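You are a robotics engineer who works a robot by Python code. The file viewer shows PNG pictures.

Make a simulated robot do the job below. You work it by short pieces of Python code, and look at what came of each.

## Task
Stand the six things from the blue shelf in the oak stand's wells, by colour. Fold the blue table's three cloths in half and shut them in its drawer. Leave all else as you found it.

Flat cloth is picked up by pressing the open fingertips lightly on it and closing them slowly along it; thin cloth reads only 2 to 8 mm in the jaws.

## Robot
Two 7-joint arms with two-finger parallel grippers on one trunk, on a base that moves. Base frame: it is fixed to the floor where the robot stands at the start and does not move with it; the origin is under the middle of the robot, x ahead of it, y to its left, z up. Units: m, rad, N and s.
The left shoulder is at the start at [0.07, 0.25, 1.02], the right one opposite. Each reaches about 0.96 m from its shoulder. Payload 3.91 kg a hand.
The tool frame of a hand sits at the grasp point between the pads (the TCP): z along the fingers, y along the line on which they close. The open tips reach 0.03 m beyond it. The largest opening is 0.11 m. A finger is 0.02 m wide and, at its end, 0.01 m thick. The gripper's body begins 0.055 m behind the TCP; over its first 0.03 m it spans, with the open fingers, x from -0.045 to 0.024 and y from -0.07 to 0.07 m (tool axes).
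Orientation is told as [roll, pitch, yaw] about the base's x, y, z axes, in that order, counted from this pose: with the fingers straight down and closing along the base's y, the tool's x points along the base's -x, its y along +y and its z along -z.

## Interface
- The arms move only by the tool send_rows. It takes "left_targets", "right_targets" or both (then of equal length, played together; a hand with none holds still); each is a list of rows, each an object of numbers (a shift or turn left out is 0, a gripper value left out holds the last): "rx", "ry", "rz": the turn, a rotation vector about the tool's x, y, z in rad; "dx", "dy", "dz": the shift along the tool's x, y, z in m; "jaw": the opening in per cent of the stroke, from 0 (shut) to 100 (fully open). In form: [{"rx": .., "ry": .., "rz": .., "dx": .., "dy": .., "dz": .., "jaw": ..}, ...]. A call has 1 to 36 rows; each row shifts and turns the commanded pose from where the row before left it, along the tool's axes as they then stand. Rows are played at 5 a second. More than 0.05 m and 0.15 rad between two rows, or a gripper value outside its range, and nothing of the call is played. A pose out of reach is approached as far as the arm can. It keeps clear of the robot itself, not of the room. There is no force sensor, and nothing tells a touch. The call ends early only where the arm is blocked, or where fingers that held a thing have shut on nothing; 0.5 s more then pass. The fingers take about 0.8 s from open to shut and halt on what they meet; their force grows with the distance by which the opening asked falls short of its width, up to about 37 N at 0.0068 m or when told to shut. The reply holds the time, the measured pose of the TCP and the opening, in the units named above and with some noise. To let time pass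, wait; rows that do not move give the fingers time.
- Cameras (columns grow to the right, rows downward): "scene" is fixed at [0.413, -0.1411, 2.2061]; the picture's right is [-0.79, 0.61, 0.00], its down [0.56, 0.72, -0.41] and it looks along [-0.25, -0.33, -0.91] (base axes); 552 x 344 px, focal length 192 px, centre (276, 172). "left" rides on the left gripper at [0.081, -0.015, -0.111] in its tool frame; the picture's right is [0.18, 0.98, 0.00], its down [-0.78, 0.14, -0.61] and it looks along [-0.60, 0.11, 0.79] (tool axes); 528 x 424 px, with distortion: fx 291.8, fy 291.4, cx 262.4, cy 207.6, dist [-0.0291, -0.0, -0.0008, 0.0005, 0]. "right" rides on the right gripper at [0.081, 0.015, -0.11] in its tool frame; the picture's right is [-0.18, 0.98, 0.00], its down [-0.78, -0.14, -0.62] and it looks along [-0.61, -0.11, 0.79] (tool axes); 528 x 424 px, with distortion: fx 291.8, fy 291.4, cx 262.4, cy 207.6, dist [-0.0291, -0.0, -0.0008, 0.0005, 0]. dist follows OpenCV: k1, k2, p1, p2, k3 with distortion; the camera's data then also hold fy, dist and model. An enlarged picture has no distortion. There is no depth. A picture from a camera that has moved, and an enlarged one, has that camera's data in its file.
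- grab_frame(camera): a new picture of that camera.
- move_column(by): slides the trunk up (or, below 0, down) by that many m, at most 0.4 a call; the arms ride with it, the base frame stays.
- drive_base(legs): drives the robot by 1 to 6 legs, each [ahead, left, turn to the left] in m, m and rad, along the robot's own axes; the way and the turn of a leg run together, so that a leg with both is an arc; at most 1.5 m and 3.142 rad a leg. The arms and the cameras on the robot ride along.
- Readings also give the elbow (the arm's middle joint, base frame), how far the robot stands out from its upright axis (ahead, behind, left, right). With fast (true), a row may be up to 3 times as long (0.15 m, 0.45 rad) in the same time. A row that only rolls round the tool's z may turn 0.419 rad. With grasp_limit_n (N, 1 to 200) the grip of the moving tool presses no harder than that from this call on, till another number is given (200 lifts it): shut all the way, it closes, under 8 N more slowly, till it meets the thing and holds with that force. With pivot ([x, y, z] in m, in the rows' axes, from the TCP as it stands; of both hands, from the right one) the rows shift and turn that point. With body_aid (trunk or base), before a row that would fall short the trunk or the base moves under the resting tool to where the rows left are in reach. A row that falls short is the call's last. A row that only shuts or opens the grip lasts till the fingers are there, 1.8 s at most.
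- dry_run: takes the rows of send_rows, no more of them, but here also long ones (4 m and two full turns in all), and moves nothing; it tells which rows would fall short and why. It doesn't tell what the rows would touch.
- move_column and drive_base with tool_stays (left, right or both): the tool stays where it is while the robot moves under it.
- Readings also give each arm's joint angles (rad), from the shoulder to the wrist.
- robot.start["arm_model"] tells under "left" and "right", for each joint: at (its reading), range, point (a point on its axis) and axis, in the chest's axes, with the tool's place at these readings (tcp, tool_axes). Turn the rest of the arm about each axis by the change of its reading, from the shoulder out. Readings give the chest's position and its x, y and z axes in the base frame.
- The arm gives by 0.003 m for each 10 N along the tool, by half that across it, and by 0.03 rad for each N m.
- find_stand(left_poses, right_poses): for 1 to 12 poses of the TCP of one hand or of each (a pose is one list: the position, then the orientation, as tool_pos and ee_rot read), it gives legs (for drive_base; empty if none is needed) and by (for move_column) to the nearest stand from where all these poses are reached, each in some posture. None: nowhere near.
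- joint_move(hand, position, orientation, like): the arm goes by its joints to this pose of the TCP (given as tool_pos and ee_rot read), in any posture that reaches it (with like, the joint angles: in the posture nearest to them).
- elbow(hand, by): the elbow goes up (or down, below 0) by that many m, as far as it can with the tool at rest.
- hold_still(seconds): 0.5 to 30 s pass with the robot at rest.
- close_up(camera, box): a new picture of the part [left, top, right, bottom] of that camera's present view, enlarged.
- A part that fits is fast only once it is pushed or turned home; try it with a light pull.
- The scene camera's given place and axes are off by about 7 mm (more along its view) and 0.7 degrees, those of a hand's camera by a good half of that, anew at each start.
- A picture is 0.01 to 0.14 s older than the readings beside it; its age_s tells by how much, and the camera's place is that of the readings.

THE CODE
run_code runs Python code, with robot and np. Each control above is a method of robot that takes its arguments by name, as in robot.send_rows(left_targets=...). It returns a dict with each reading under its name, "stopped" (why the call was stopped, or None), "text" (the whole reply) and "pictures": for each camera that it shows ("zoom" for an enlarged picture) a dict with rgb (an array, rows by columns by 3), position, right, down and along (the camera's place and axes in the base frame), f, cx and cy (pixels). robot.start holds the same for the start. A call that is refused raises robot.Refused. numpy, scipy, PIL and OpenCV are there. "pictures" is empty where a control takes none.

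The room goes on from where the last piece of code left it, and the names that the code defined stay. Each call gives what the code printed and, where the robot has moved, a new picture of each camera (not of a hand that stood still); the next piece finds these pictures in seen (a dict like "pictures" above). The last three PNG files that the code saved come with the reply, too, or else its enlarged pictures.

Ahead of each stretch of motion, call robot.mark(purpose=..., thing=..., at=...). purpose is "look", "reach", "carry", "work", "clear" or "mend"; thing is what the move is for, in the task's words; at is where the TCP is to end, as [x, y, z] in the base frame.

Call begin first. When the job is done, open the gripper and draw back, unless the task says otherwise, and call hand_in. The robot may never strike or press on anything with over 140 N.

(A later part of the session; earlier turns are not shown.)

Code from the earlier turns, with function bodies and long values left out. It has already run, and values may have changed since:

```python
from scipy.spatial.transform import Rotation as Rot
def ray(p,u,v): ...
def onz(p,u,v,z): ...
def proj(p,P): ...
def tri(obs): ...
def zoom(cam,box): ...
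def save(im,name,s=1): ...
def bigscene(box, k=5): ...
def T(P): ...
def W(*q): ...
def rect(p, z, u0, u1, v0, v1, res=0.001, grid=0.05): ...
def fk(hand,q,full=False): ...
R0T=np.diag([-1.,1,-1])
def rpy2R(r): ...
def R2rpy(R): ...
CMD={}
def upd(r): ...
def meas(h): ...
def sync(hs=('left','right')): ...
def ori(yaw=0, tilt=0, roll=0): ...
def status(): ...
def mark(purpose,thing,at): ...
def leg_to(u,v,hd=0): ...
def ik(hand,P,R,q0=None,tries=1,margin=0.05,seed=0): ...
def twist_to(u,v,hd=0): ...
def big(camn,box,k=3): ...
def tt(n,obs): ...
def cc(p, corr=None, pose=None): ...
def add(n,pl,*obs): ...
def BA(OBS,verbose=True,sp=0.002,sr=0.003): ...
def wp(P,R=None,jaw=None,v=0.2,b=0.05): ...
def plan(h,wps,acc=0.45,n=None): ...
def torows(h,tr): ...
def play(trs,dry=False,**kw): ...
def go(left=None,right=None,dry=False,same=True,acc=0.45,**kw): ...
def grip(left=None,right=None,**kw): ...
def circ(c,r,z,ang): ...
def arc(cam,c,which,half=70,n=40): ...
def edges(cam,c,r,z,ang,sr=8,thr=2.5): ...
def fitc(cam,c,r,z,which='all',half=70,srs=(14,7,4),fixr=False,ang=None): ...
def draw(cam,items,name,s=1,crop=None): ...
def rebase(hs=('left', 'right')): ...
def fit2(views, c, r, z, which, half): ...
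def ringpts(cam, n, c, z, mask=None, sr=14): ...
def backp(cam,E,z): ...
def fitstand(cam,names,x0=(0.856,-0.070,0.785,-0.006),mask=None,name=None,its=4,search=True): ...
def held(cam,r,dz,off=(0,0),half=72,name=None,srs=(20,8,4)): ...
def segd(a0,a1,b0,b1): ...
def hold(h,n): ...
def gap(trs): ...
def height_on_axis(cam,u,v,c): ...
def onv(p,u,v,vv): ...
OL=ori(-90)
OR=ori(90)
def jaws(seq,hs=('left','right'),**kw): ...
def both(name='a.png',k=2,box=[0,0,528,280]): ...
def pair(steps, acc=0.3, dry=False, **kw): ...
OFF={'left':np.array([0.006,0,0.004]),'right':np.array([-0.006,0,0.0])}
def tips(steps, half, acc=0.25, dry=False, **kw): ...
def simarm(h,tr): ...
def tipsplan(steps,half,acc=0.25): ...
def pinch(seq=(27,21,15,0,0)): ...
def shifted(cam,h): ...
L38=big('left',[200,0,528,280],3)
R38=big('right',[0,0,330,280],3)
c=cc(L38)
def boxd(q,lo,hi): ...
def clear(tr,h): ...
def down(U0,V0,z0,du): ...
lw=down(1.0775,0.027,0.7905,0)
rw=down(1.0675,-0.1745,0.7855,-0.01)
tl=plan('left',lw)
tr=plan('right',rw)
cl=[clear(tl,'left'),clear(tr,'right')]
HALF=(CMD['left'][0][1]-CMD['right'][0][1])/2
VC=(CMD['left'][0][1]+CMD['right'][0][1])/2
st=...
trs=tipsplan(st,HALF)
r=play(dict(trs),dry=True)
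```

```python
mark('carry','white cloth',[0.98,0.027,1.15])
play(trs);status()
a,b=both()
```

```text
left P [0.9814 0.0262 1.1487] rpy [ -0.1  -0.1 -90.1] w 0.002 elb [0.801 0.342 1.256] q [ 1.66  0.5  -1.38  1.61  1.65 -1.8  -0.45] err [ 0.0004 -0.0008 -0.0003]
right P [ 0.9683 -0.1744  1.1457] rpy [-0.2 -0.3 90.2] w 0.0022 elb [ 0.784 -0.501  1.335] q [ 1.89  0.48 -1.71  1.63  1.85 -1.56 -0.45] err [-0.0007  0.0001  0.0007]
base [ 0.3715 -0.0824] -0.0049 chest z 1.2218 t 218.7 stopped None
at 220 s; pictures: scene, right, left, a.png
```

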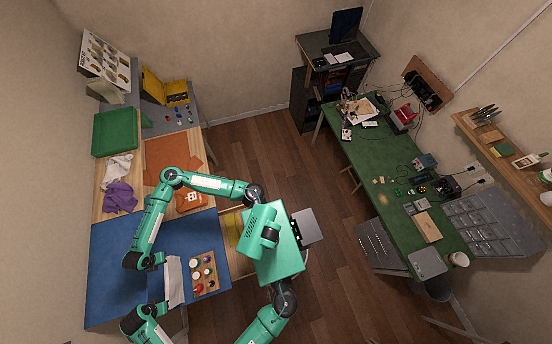

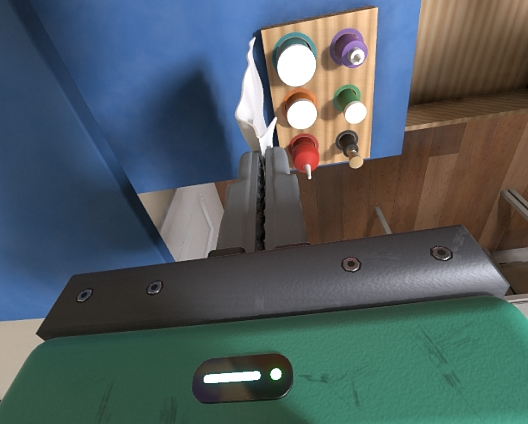

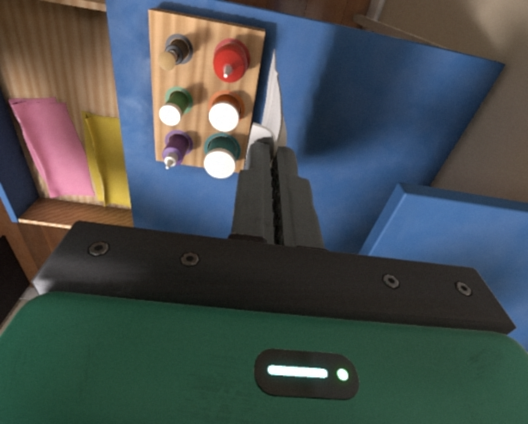

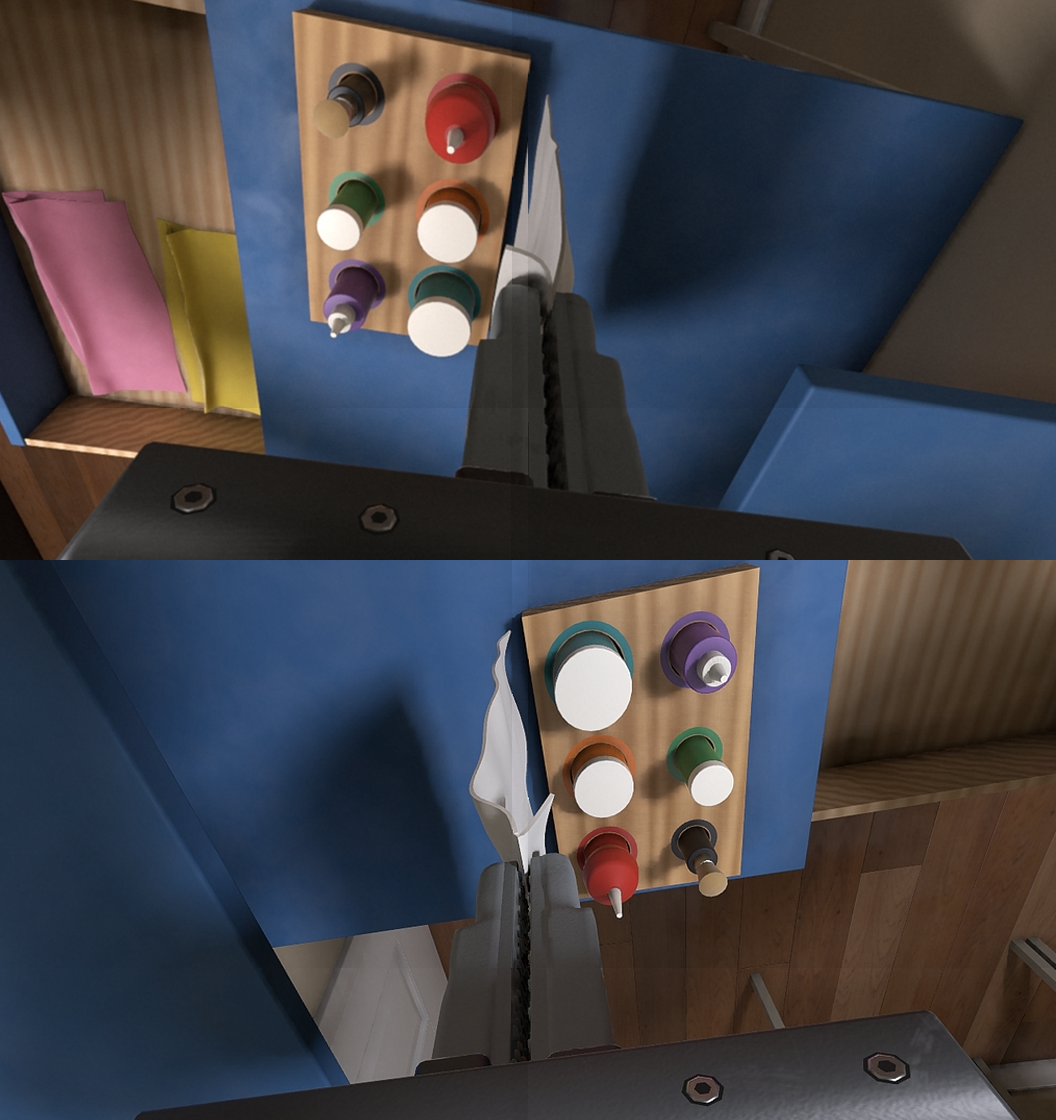

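```python
mark('carry','white cloth',[0.74,0.027,1.15])
upd(robot.drive_base(legs=[twist_to(0.13,-0.08)]));sync();status()
def pairplan(steps,half,acc=0.2,sub=8):
    # steps: (centre of tips, pair yaw, tilt, speed, blend[, jaw]); both hands ride on one rigid bar
    def pose(c,phi,tilt,h):
        s_=1 if h=='left' else -1;Rz=Rot.from_euler('z',phi,degrees=True).as_matrix()
        R=Rz@ori(-90*s_,tilt);off=OFF[h]*[1-0.35*abs(phi)/90,1,1]
        return c+Rz@np.array([0,s_*half,0])+off-0.03*R[:,2],R
    global PAIR
    keep=CMD['left'];enc=lambda phi,tilt:Rot.from_euler('z',phi,degrees=True).as_matrix()@ori(0,tilt)
    CMD['left']=(np.array(PAIR[0]),enc(PAIR[1],PAIR[2]))
    tr=plan('left',[wp(s[0],enc(s[1],s[2]),s[5] if len(s)>5 else None,s[3],s[4]) for s in steps],acc);CMD['left']=keep
    out={'left':[],'right':[]};e0={h:CMD[h][0]-pose(np.array(PAIR[0]),PAIR[1],PAIR[2],h)[0] for h in out}
    for i,(c,R,j) in enumerate(tr):
        a=Rot.from_matrix(R@R0T.T).as_euler('ZYX',degrees=True)
        for h in out:
            p,Q=pose(c,a[0],-a[1],h);out[h].append((p+e0[h]*max(0,1-(i+1)/6),Q,j))
    return out
cen=(CMD['left'][0]-OFF['left']+CMD['right'][0]-OFF['right'])/2-[0,0,0.03]
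PAIR=(cen,0,0);print(cen,HALF)
HW=HALF-0.0005;UC=0.594
st=[((0.63,-0.10,1.03),50,0,0.14,0.05),((UC,-0.128,0.95),90,0,0.12,0.02),((UC,-0.133,0.875),90,0,0.07,0)]
trs=pairplan(st,HW)
st2=[((UC,-0.135,0.855),90,0,0.05,0.006),((UC,-0.078,0.80),90,3,0.06,0.02),((UC,-0.026,0.742),90,8,0.06,0.006),((UC,-0.030,0.722),90,8,0.04,0.01),((UC,-0.10,0.68),90,0,0.04,0)]
full=pairplan(st+st2,HW)
for h in full:
    o=simarm(h,full[h]);print(h,'min elbow z',min(x[2][2] for x in o),'err',max(x[0] for x in o),o[-1][1].round(2),o[-1][2])
r=play(dict(full),dry=True)
```

```text
left P [0.739  0.0316 1.1497] rpy [  0.1  -0.1 -90. ] w 0.002 elb [0.56  0.347 1.256] q [ 1.66  0.51 -1.38  1.61  1.65 -1.8  -0.45] err [0. 0. 0.]
right P [ 0.7272 -0.1691  1.1461] rpy [-0.3 -0.3 90.5] w 0.0022 elb [ 0.546 -0.496  1.335] q [ 1.89  0.48 -1.71  1.63  1.85 -1.56 -0.45] err [0. 0. 0.]
base [ 0.1298 -0.0768] -0.0049 chest z 1.2214 t 221.8 stopped None
[ 0.7331 -0.0687  1.1159] 0.10074999999999999
left min elbow z 1.026983854069806 err 3.1566972408257563e-06 [ 1.07  0.23 -1.94  1.79  0.96 -1.26  1.75] [0.5449 0.2463 1.027 ]
right min elbow z 1.0854754131058129 err 1.3695751420205672e-06 [ 1.24  0.22 -1.96  1.34  1.32 -1.06 -1.89] [ 0.5708 -0.3977  1.0855]
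55 rows; dry: every row is in reach
at 224 s; pictures: scene, right, left
```

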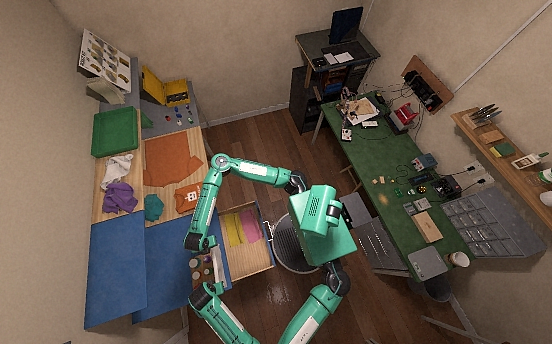

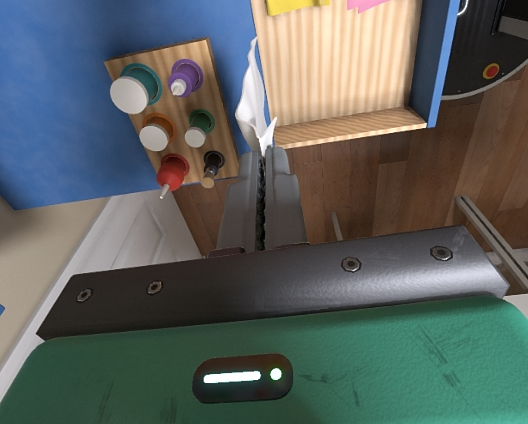

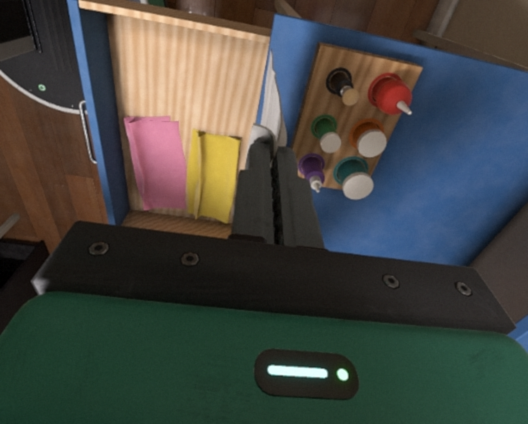

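```python
mark('carry','white cloth',[UC-HW,-0.133,0.91])
play(trs);PAIR=(np.array(st[-1][0]),90,0);status()
a,b=both()
S14=big('scene',[205,190,285,290],6);save(S14,'b.png',1.5)
```

```text
left P [ 0.4996 -0.1329  0.9083] rpy [-0.1  0.3 -0.4] w 0.002 elb [0.59  0.224 1.14 ] q [ 1.37  0.18 -1.74  2.03  1.3  -1.48  1.88] err [ 0.002   0.0001 -0.0007]
right P [ 0.691  -0.1329  0.9045] rpy [  0.   -0.1 180. ] w 0.0022 elb [ 0.574 -0.471  1.199] q [ 1.52  0.41 -1.83  1.7   1.48 -1.3  -1.84] err [ 0.0007  0.0001 -0.0005]
base [ 0.13   -0.0768] -0.0049 chest z 1.2221 t 230.3 stopped None
at 233 s; pictures: scene, right, left, a.png, b.png
```

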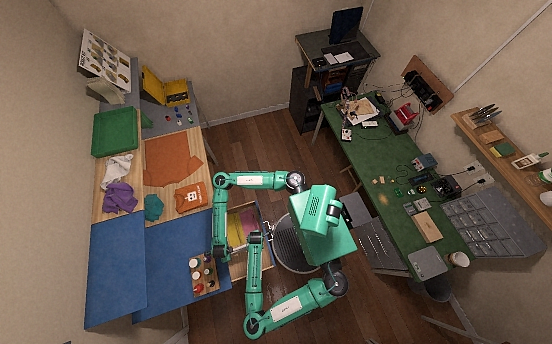

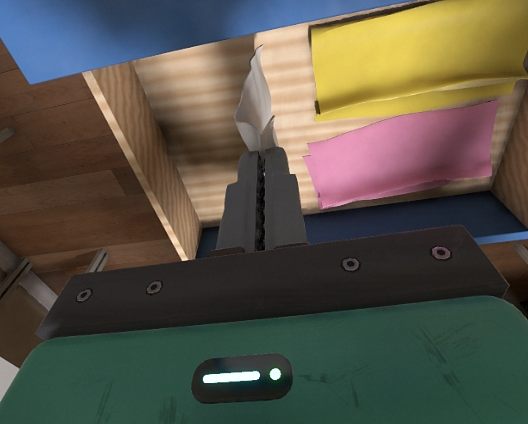

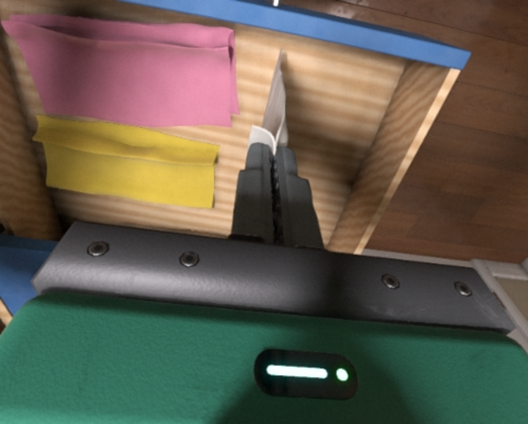

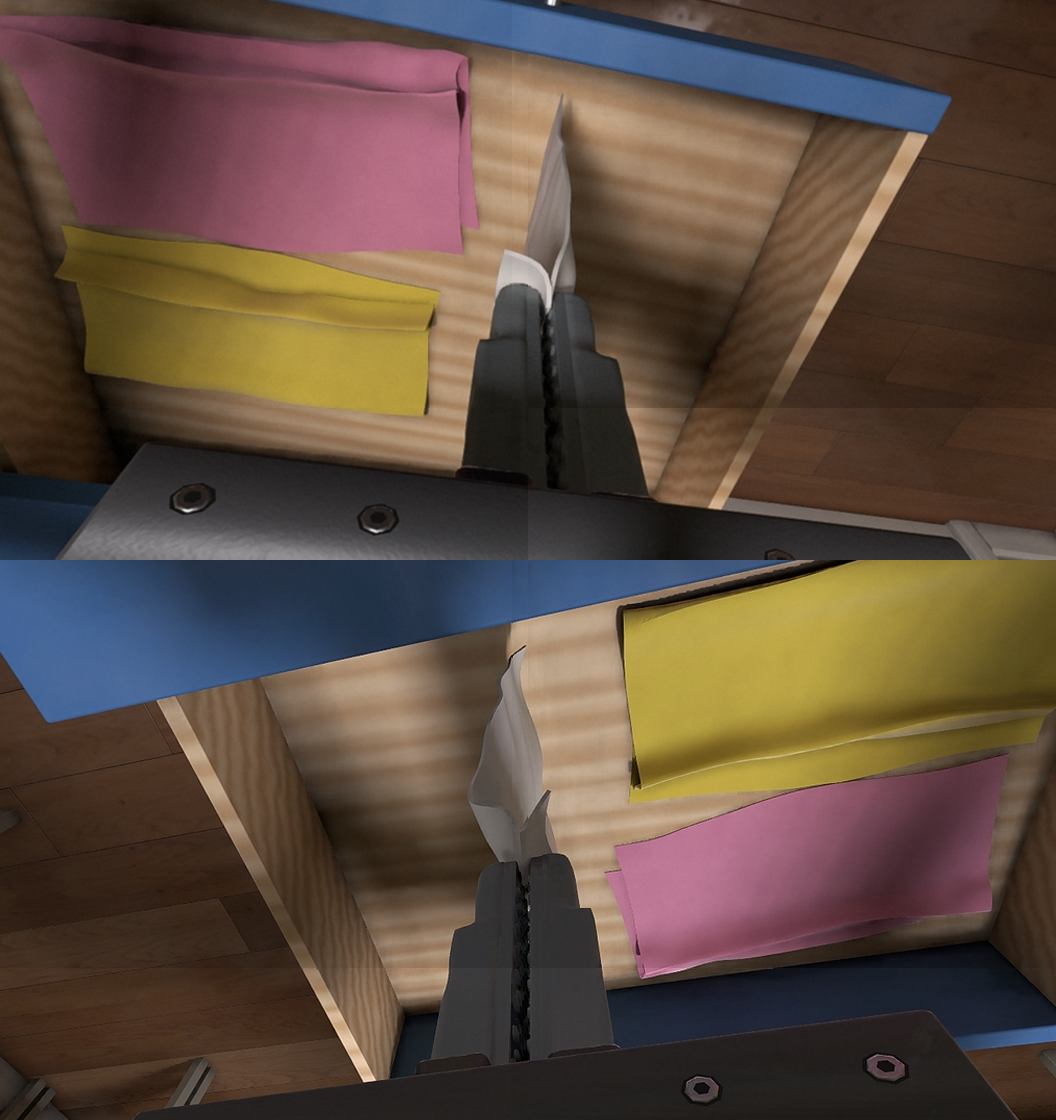

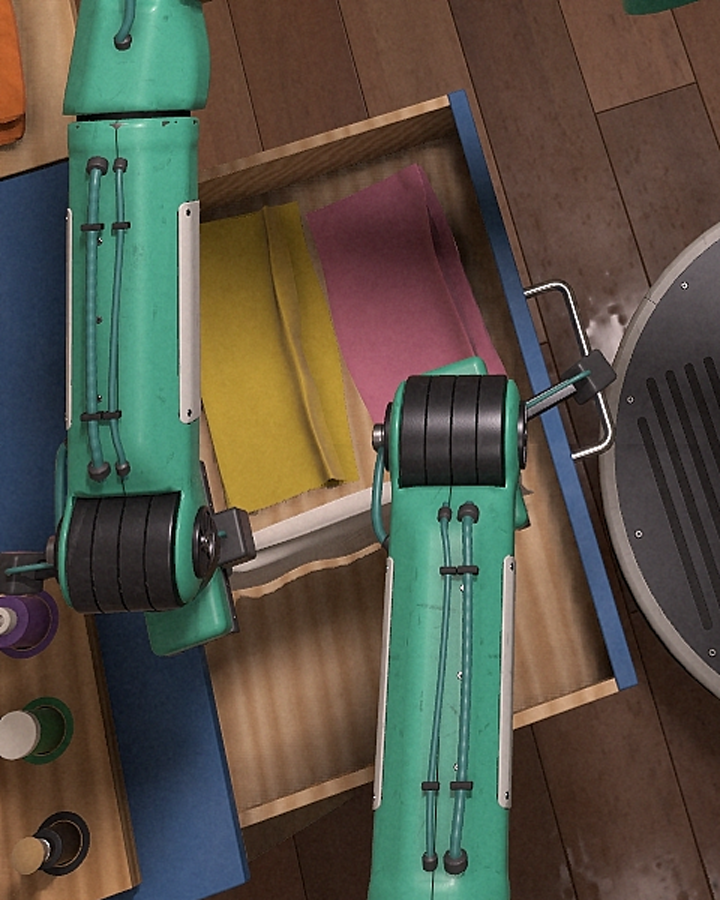

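```python
st2=[((UC,-0.134,0.856),90,0,0.05,0.006),((UC,-0.077,0.80),90,2,0.06,0.02),((UC,-0.025,0.742),90,5,0.06,0.006),((UC,-0.030,0.724),90,5,0.04,0)]
trs=pairplan(st2,HW,acc=0.15)
mark('work','white cloth (fold)',[UC-HW,-0.033,0.758])
play(trs);PAIR=(np.array(st2[-1][0]),90,5);status()
L39,R39=both()
save(np.hstack([rect(cc(L39),0.641,0.44,0.76,-0.19,0.04,0.0004,0.01),rect(cc(R39),0.638,0.44,0.76,-0.19,0.04,0.0004,0.01)]),'b.png')
```

```text
left P [ 0.4989 -0.0315  0.7574] rpy [ 4.7 -0.1 -0.2] w 0.002 elb [0.555 0.295 1.077] q [ 1.2   0.36 -1.99  1.98  1.02 -1.32  1.78] err [ 0.0013  0.0012 -0.0005]
right P [ 0.6915 -0.0316  0.7531] rpy [  -4.8   -0.2 -180. ] w 0.0022 elb [ 0.578 -0.368  1.095] q [ 1.26  0.14 -1.88  1.35  1.36 -1.09 -1.86] err [ 0.0012  0.001  -0.0008]
base [ 0.1299 -0.0768] -0.0049 chest z 1.2215 t 237.3 stopped None
at 237 s; pictures: scene, right, left, a.png, b.png
```

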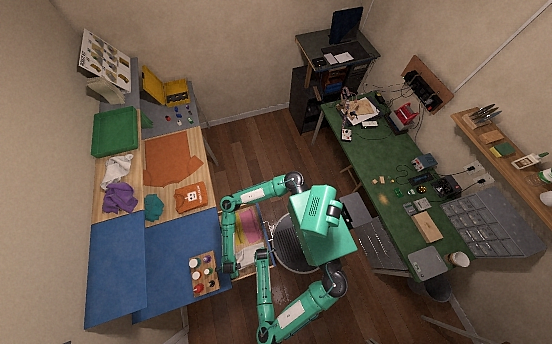

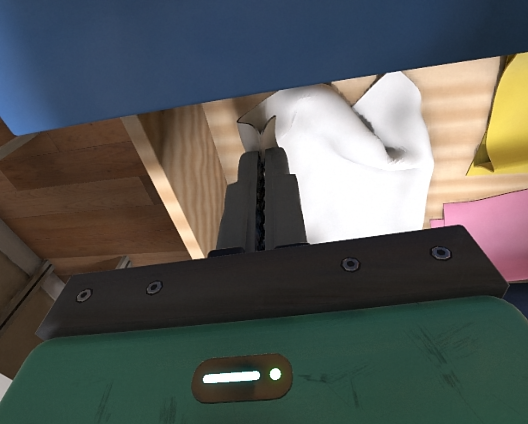

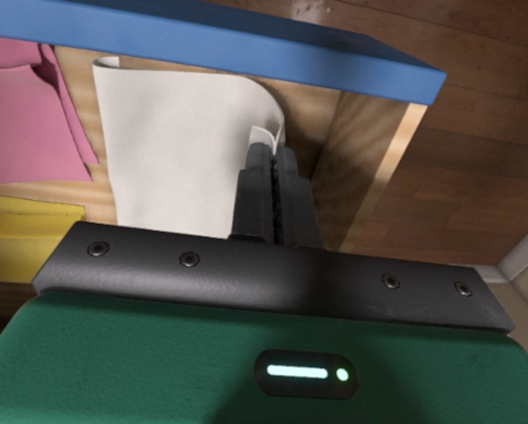

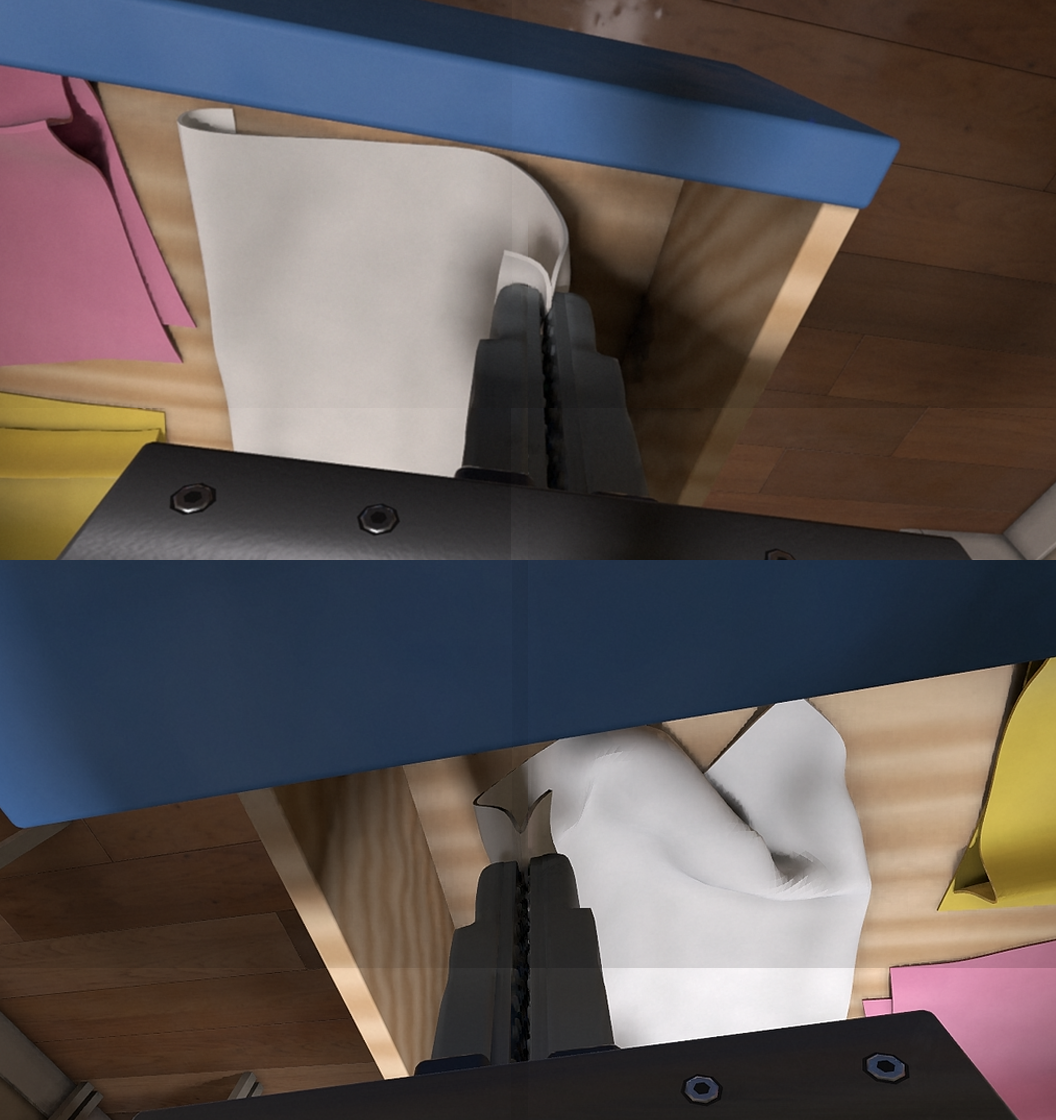

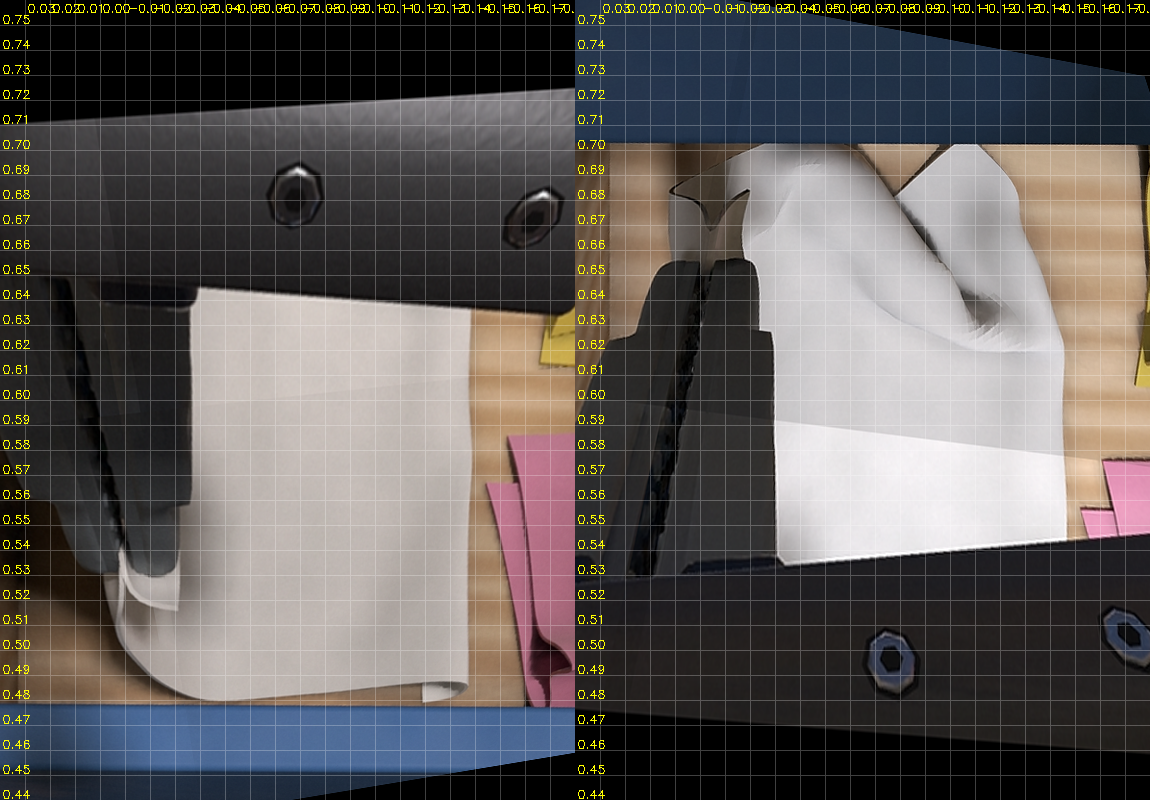

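```python
status()
import inspect
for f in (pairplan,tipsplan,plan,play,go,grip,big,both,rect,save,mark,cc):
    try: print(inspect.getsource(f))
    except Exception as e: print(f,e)
print(PAIR,UC,HW)
big('scene',[205,190,285,290],6)
```

```text
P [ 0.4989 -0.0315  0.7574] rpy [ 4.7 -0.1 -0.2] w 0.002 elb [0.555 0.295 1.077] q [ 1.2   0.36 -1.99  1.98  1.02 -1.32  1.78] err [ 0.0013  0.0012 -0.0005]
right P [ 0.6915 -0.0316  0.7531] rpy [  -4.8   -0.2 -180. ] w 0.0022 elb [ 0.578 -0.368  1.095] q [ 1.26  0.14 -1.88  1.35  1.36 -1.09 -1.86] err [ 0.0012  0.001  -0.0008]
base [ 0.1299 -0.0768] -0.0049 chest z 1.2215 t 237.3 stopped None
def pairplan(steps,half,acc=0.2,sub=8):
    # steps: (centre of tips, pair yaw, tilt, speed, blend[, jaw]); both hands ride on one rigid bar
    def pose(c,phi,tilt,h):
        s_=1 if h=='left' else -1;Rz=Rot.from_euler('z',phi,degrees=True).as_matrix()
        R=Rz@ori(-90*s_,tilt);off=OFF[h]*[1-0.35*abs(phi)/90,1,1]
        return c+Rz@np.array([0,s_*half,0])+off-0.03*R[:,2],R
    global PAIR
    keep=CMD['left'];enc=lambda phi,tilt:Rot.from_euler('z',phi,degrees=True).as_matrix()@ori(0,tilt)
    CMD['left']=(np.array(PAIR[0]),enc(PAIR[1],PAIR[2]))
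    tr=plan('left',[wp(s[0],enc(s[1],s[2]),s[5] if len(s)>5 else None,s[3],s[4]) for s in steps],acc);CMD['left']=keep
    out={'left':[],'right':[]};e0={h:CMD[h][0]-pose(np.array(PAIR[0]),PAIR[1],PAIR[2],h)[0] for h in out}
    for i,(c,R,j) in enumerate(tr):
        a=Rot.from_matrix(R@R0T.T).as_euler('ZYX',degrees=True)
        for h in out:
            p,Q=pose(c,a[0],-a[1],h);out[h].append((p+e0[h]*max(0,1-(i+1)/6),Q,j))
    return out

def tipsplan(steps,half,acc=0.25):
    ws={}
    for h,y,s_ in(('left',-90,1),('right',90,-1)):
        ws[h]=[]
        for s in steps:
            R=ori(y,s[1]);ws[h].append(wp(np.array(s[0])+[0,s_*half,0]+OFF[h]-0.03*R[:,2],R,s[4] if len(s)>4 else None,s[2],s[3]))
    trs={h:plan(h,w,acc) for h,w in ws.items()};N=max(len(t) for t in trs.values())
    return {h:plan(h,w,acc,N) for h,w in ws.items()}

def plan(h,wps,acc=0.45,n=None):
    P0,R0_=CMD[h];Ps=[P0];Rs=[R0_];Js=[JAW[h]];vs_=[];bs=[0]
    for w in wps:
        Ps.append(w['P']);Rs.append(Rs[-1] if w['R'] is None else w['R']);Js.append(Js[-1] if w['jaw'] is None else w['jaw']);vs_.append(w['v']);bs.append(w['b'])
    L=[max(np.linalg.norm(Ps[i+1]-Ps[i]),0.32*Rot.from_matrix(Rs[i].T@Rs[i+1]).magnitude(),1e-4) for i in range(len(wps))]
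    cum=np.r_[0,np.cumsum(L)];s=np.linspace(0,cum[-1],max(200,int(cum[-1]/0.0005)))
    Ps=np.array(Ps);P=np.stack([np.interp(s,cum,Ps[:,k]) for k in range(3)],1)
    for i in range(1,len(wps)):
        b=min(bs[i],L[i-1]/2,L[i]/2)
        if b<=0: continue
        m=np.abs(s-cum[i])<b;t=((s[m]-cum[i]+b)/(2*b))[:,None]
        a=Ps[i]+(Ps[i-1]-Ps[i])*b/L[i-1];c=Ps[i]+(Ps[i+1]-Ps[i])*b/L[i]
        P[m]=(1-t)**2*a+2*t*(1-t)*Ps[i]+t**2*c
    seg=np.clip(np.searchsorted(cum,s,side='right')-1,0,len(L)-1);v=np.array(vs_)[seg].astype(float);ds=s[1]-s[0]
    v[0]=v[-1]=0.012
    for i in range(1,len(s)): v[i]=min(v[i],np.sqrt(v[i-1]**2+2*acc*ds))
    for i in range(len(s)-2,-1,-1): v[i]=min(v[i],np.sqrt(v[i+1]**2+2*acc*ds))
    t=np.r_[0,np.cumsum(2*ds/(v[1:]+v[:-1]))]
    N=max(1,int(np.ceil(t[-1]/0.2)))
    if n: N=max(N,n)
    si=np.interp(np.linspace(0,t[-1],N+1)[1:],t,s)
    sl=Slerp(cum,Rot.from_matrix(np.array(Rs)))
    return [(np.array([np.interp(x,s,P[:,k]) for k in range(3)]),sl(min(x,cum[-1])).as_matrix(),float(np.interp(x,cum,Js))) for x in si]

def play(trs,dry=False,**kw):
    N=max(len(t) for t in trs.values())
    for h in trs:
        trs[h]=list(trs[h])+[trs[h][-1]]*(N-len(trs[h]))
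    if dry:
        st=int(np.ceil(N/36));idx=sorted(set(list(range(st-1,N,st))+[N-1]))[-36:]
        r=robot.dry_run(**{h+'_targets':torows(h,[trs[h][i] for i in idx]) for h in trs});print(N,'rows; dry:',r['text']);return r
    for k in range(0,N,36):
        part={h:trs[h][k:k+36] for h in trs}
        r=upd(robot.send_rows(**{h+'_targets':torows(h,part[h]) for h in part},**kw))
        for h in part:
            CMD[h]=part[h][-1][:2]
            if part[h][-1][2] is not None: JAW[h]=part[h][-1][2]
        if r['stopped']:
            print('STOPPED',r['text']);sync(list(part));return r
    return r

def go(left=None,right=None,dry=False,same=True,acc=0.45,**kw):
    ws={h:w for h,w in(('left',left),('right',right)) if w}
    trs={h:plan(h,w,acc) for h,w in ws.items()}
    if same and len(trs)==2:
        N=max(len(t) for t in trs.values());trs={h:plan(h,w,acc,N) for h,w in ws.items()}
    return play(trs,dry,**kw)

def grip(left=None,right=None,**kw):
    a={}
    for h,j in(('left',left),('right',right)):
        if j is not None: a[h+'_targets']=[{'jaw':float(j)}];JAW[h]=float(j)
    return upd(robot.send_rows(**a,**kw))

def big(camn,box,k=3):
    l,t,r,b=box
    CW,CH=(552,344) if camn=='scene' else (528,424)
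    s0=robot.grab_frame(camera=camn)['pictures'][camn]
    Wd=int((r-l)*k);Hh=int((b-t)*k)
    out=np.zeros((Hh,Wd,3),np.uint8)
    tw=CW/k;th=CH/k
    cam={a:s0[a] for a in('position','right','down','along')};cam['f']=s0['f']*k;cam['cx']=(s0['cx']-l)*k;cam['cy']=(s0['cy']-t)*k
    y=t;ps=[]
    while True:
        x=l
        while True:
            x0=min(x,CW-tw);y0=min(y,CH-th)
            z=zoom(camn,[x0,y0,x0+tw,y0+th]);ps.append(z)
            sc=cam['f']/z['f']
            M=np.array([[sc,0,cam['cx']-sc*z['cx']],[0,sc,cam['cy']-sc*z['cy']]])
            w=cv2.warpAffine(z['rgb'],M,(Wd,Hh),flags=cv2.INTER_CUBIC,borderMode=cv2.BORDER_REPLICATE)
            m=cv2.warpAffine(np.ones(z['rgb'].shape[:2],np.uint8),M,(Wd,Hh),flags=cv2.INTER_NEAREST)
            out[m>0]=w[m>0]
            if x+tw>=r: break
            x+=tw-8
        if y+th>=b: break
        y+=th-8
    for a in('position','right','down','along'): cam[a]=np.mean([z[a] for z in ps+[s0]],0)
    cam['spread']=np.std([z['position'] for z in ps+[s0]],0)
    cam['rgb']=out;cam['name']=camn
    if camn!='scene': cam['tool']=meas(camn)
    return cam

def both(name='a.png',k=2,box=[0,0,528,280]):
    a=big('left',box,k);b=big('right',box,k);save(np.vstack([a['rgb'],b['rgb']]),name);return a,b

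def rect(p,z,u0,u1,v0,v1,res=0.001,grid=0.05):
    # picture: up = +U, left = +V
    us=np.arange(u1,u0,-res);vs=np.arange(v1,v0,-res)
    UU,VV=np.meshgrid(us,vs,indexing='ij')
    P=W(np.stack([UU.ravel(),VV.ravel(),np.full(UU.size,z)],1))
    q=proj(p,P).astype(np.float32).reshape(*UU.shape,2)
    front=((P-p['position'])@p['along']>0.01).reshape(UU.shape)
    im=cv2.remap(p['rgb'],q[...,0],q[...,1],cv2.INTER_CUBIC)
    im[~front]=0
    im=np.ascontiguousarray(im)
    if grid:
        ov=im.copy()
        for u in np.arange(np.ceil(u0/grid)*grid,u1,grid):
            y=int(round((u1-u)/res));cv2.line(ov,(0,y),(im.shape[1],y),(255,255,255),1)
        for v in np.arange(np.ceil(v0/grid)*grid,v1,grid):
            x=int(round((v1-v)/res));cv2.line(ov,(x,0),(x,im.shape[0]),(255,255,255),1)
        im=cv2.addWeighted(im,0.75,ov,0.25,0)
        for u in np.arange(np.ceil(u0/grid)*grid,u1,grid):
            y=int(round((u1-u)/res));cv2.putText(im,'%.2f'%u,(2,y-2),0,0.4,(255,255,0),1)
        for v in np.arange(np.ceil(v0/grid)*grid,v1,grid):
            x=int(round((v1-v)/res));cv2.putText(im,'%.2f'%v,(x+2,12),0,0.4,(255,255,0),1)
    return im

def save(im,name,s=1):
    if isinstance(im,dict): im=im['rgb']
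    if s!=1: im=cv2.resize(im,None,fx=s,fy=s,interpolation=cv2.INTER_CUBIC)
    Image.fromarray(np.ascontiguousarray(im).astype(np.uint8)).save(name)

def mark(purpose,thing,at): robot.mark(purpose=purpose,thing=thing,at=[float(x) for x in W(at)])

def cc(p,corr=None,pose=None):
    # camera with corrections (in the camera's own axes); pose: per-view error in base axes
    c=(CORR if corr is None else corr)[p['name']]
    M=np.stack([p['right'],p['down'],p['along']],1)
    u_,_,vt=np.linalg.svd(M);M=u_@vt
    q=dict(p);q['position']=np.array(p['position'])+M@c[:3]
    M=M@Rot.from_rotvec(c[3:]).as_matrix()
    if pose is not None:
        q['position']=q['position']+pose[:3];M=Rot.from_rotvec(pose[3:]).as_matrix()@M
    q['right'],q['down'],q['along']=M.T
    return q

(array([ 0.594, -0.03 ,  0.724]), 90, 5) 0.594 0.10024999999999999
at 237 s; pictures: 869_zoom.png, 870_zoom.png
```

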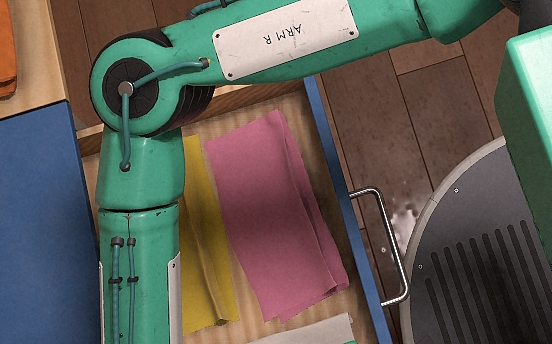

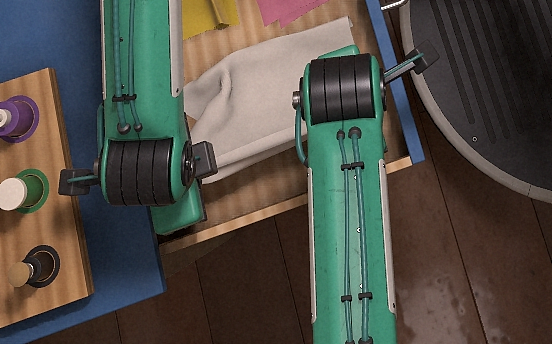

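```python
a,b=both('a.png',2,[0,0,528,424])
s=big('scene',[200,220,280,290],6);save(s,'b.png',2)
```

```text
at 237 s; pictures: a.png, b.png
```

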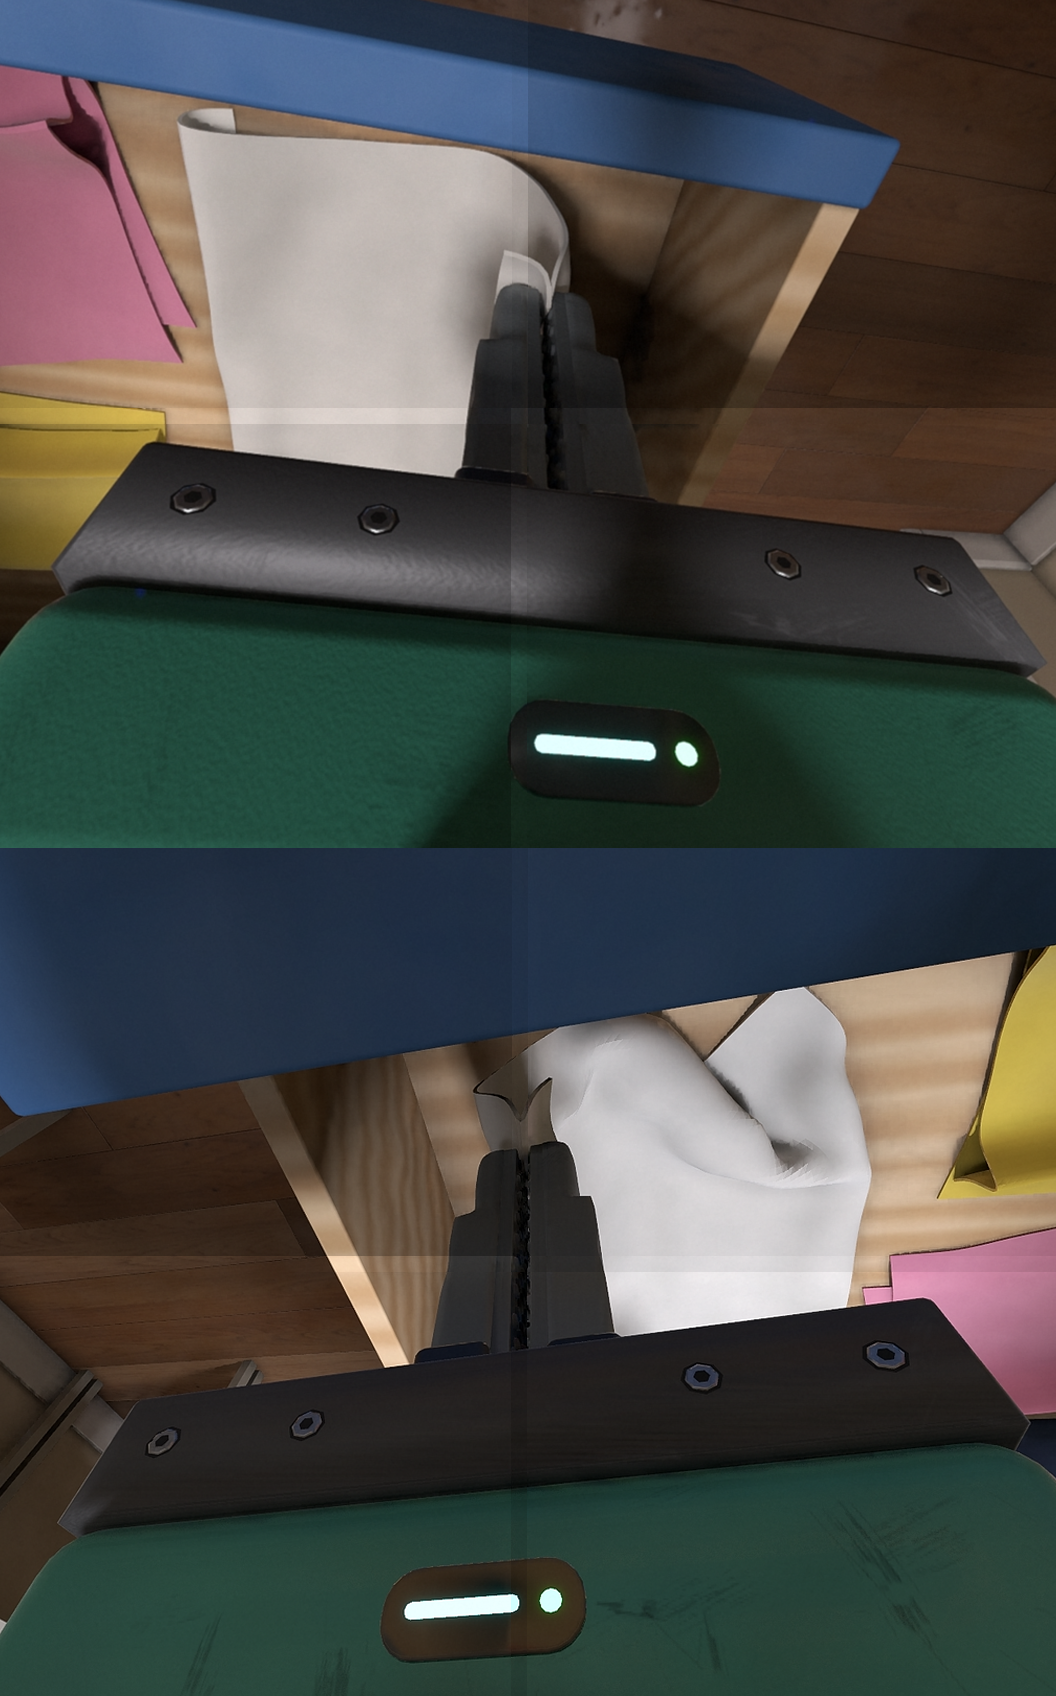

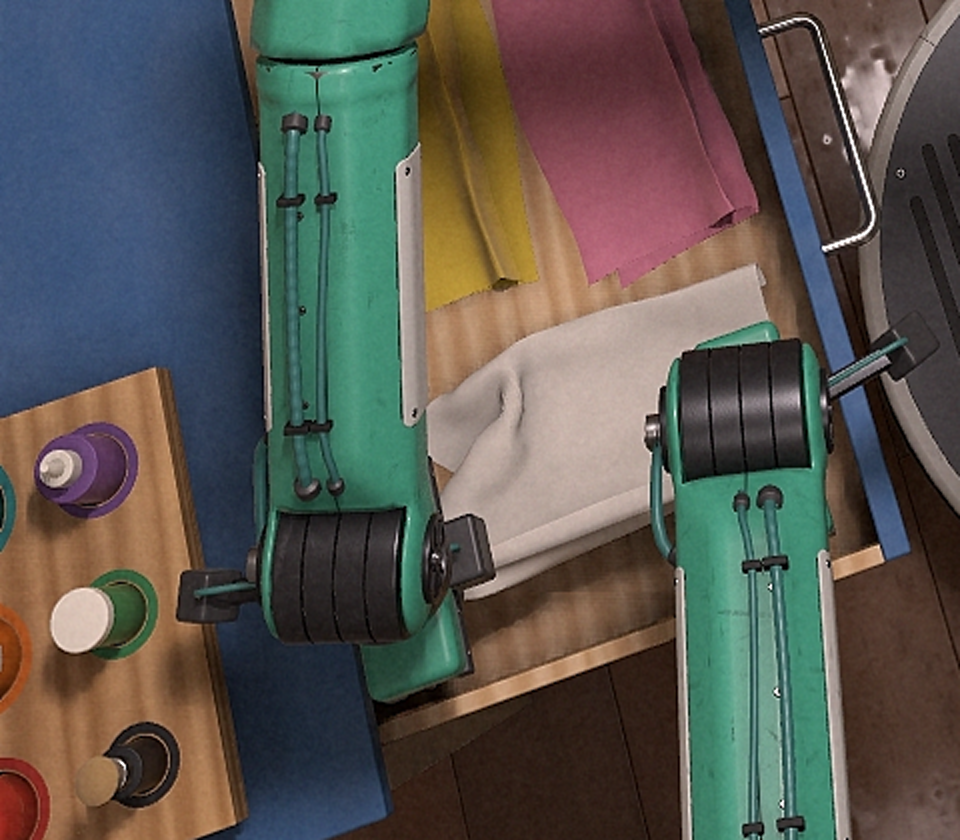

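```python
steps=[([UC,-0.075,0.80],90,5,0.14,0.04),([UC,-0.16,0.885],90,5,0.12,0)]
trs=pairplan(steps,0.101)
print(gap(trs))
r=play({h:list(t) for h,t in trs.items()},dry=True)
mark('mend','white cloth',[0.5,-0.16,0.915])
r=play(trs);PAIR=(np.array(steps[-1][0]),90,5);HW=0.101
status()
a,b=both('a.png',2,[0,0,528,280])
s=big('scene',[200,200,290,290],6);save(s,'b.png',2)
```

```text
[0.19 0.19 0.19 0.19 0.19 0.19 0.19 0.19 0.19 0.19 0.19]
11 rows; dry: every row is in reach
left P [ 0.4985 -0.1629  0.9195] rpy [ 5.2  0.1 -0.2] w 0.002 elb [0.595 0.176 1.148] q [ 1.39  0.06 -1.73  1.93  1.37 -1.57  1.9 ] err [ 0.0016 -0.0003  0.0006]
right P [ 0.6921 -0.163   0.9137] rpy [ -5.2  -0.2 179.7] w 0.0022 elb [ 0.555 -0.512  1.199] q [ 1.52  0.52 -1.81  1.75  1.5  -1.24 -1.9 ] err [ 0.001  -0.0004 -0.0012]
base [ 0.1299 -0.0768] -0.0049 chest z 1.2225 t 239.9 stopped None
at 243 s; pictures: scene, right, left, a.png, b.png
```

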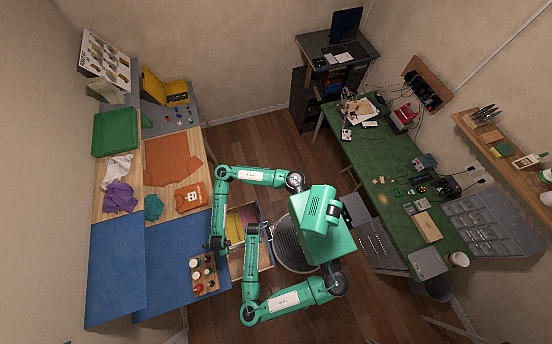

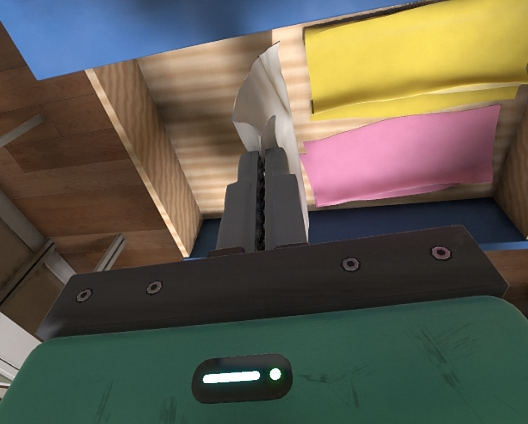

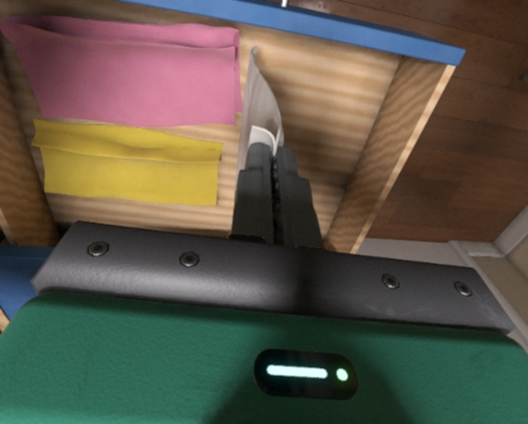

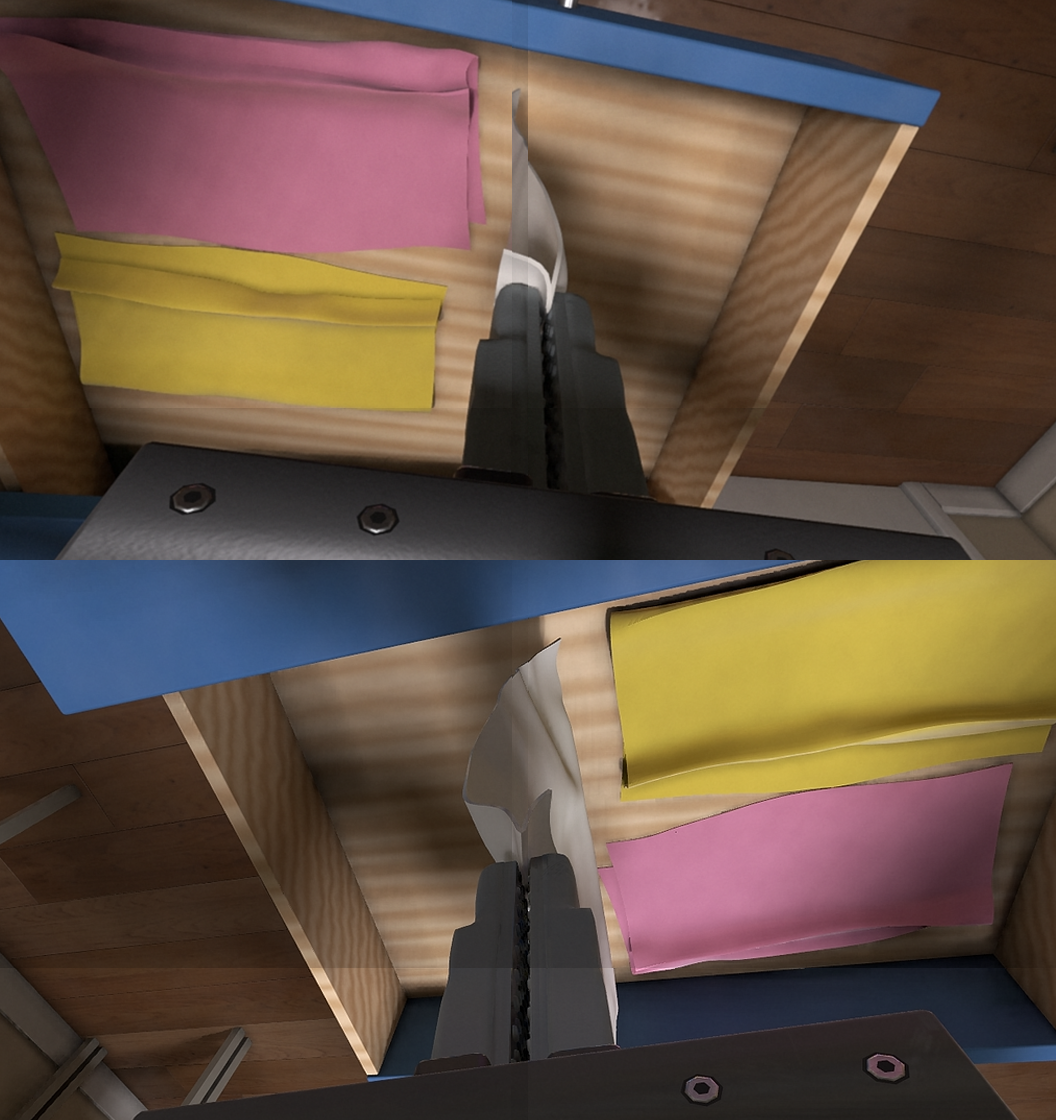

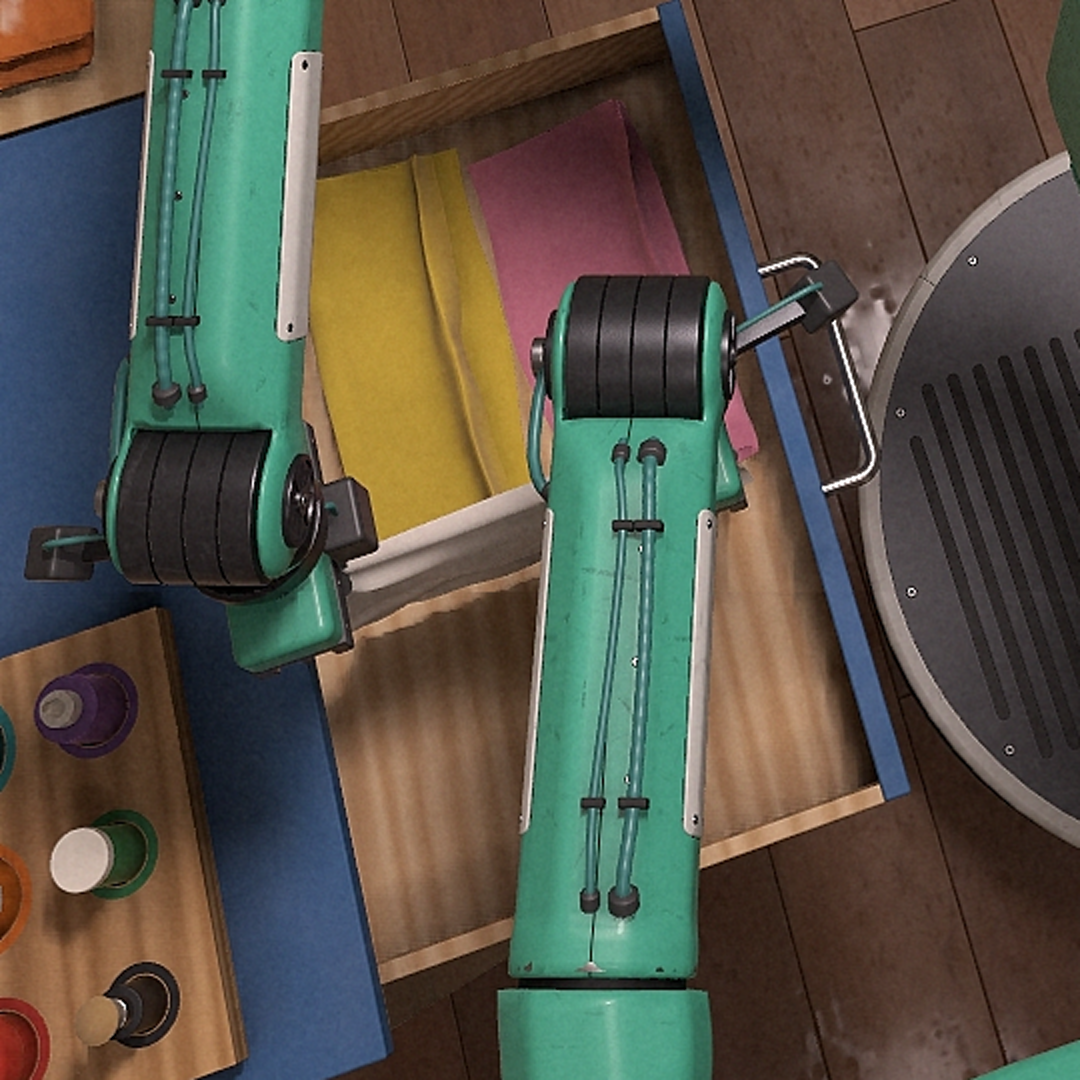

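```python
a=big('left',[180,10,340,170],4);b=big('right',[200,10,360,270],3)
save(a,'a.png');save(b,'b.png')
a2=big('left',[180,10,340,170],4);save(a2,'c.png')
```

```text
at 243 s; pictures: a.png, b.png, c.png
```

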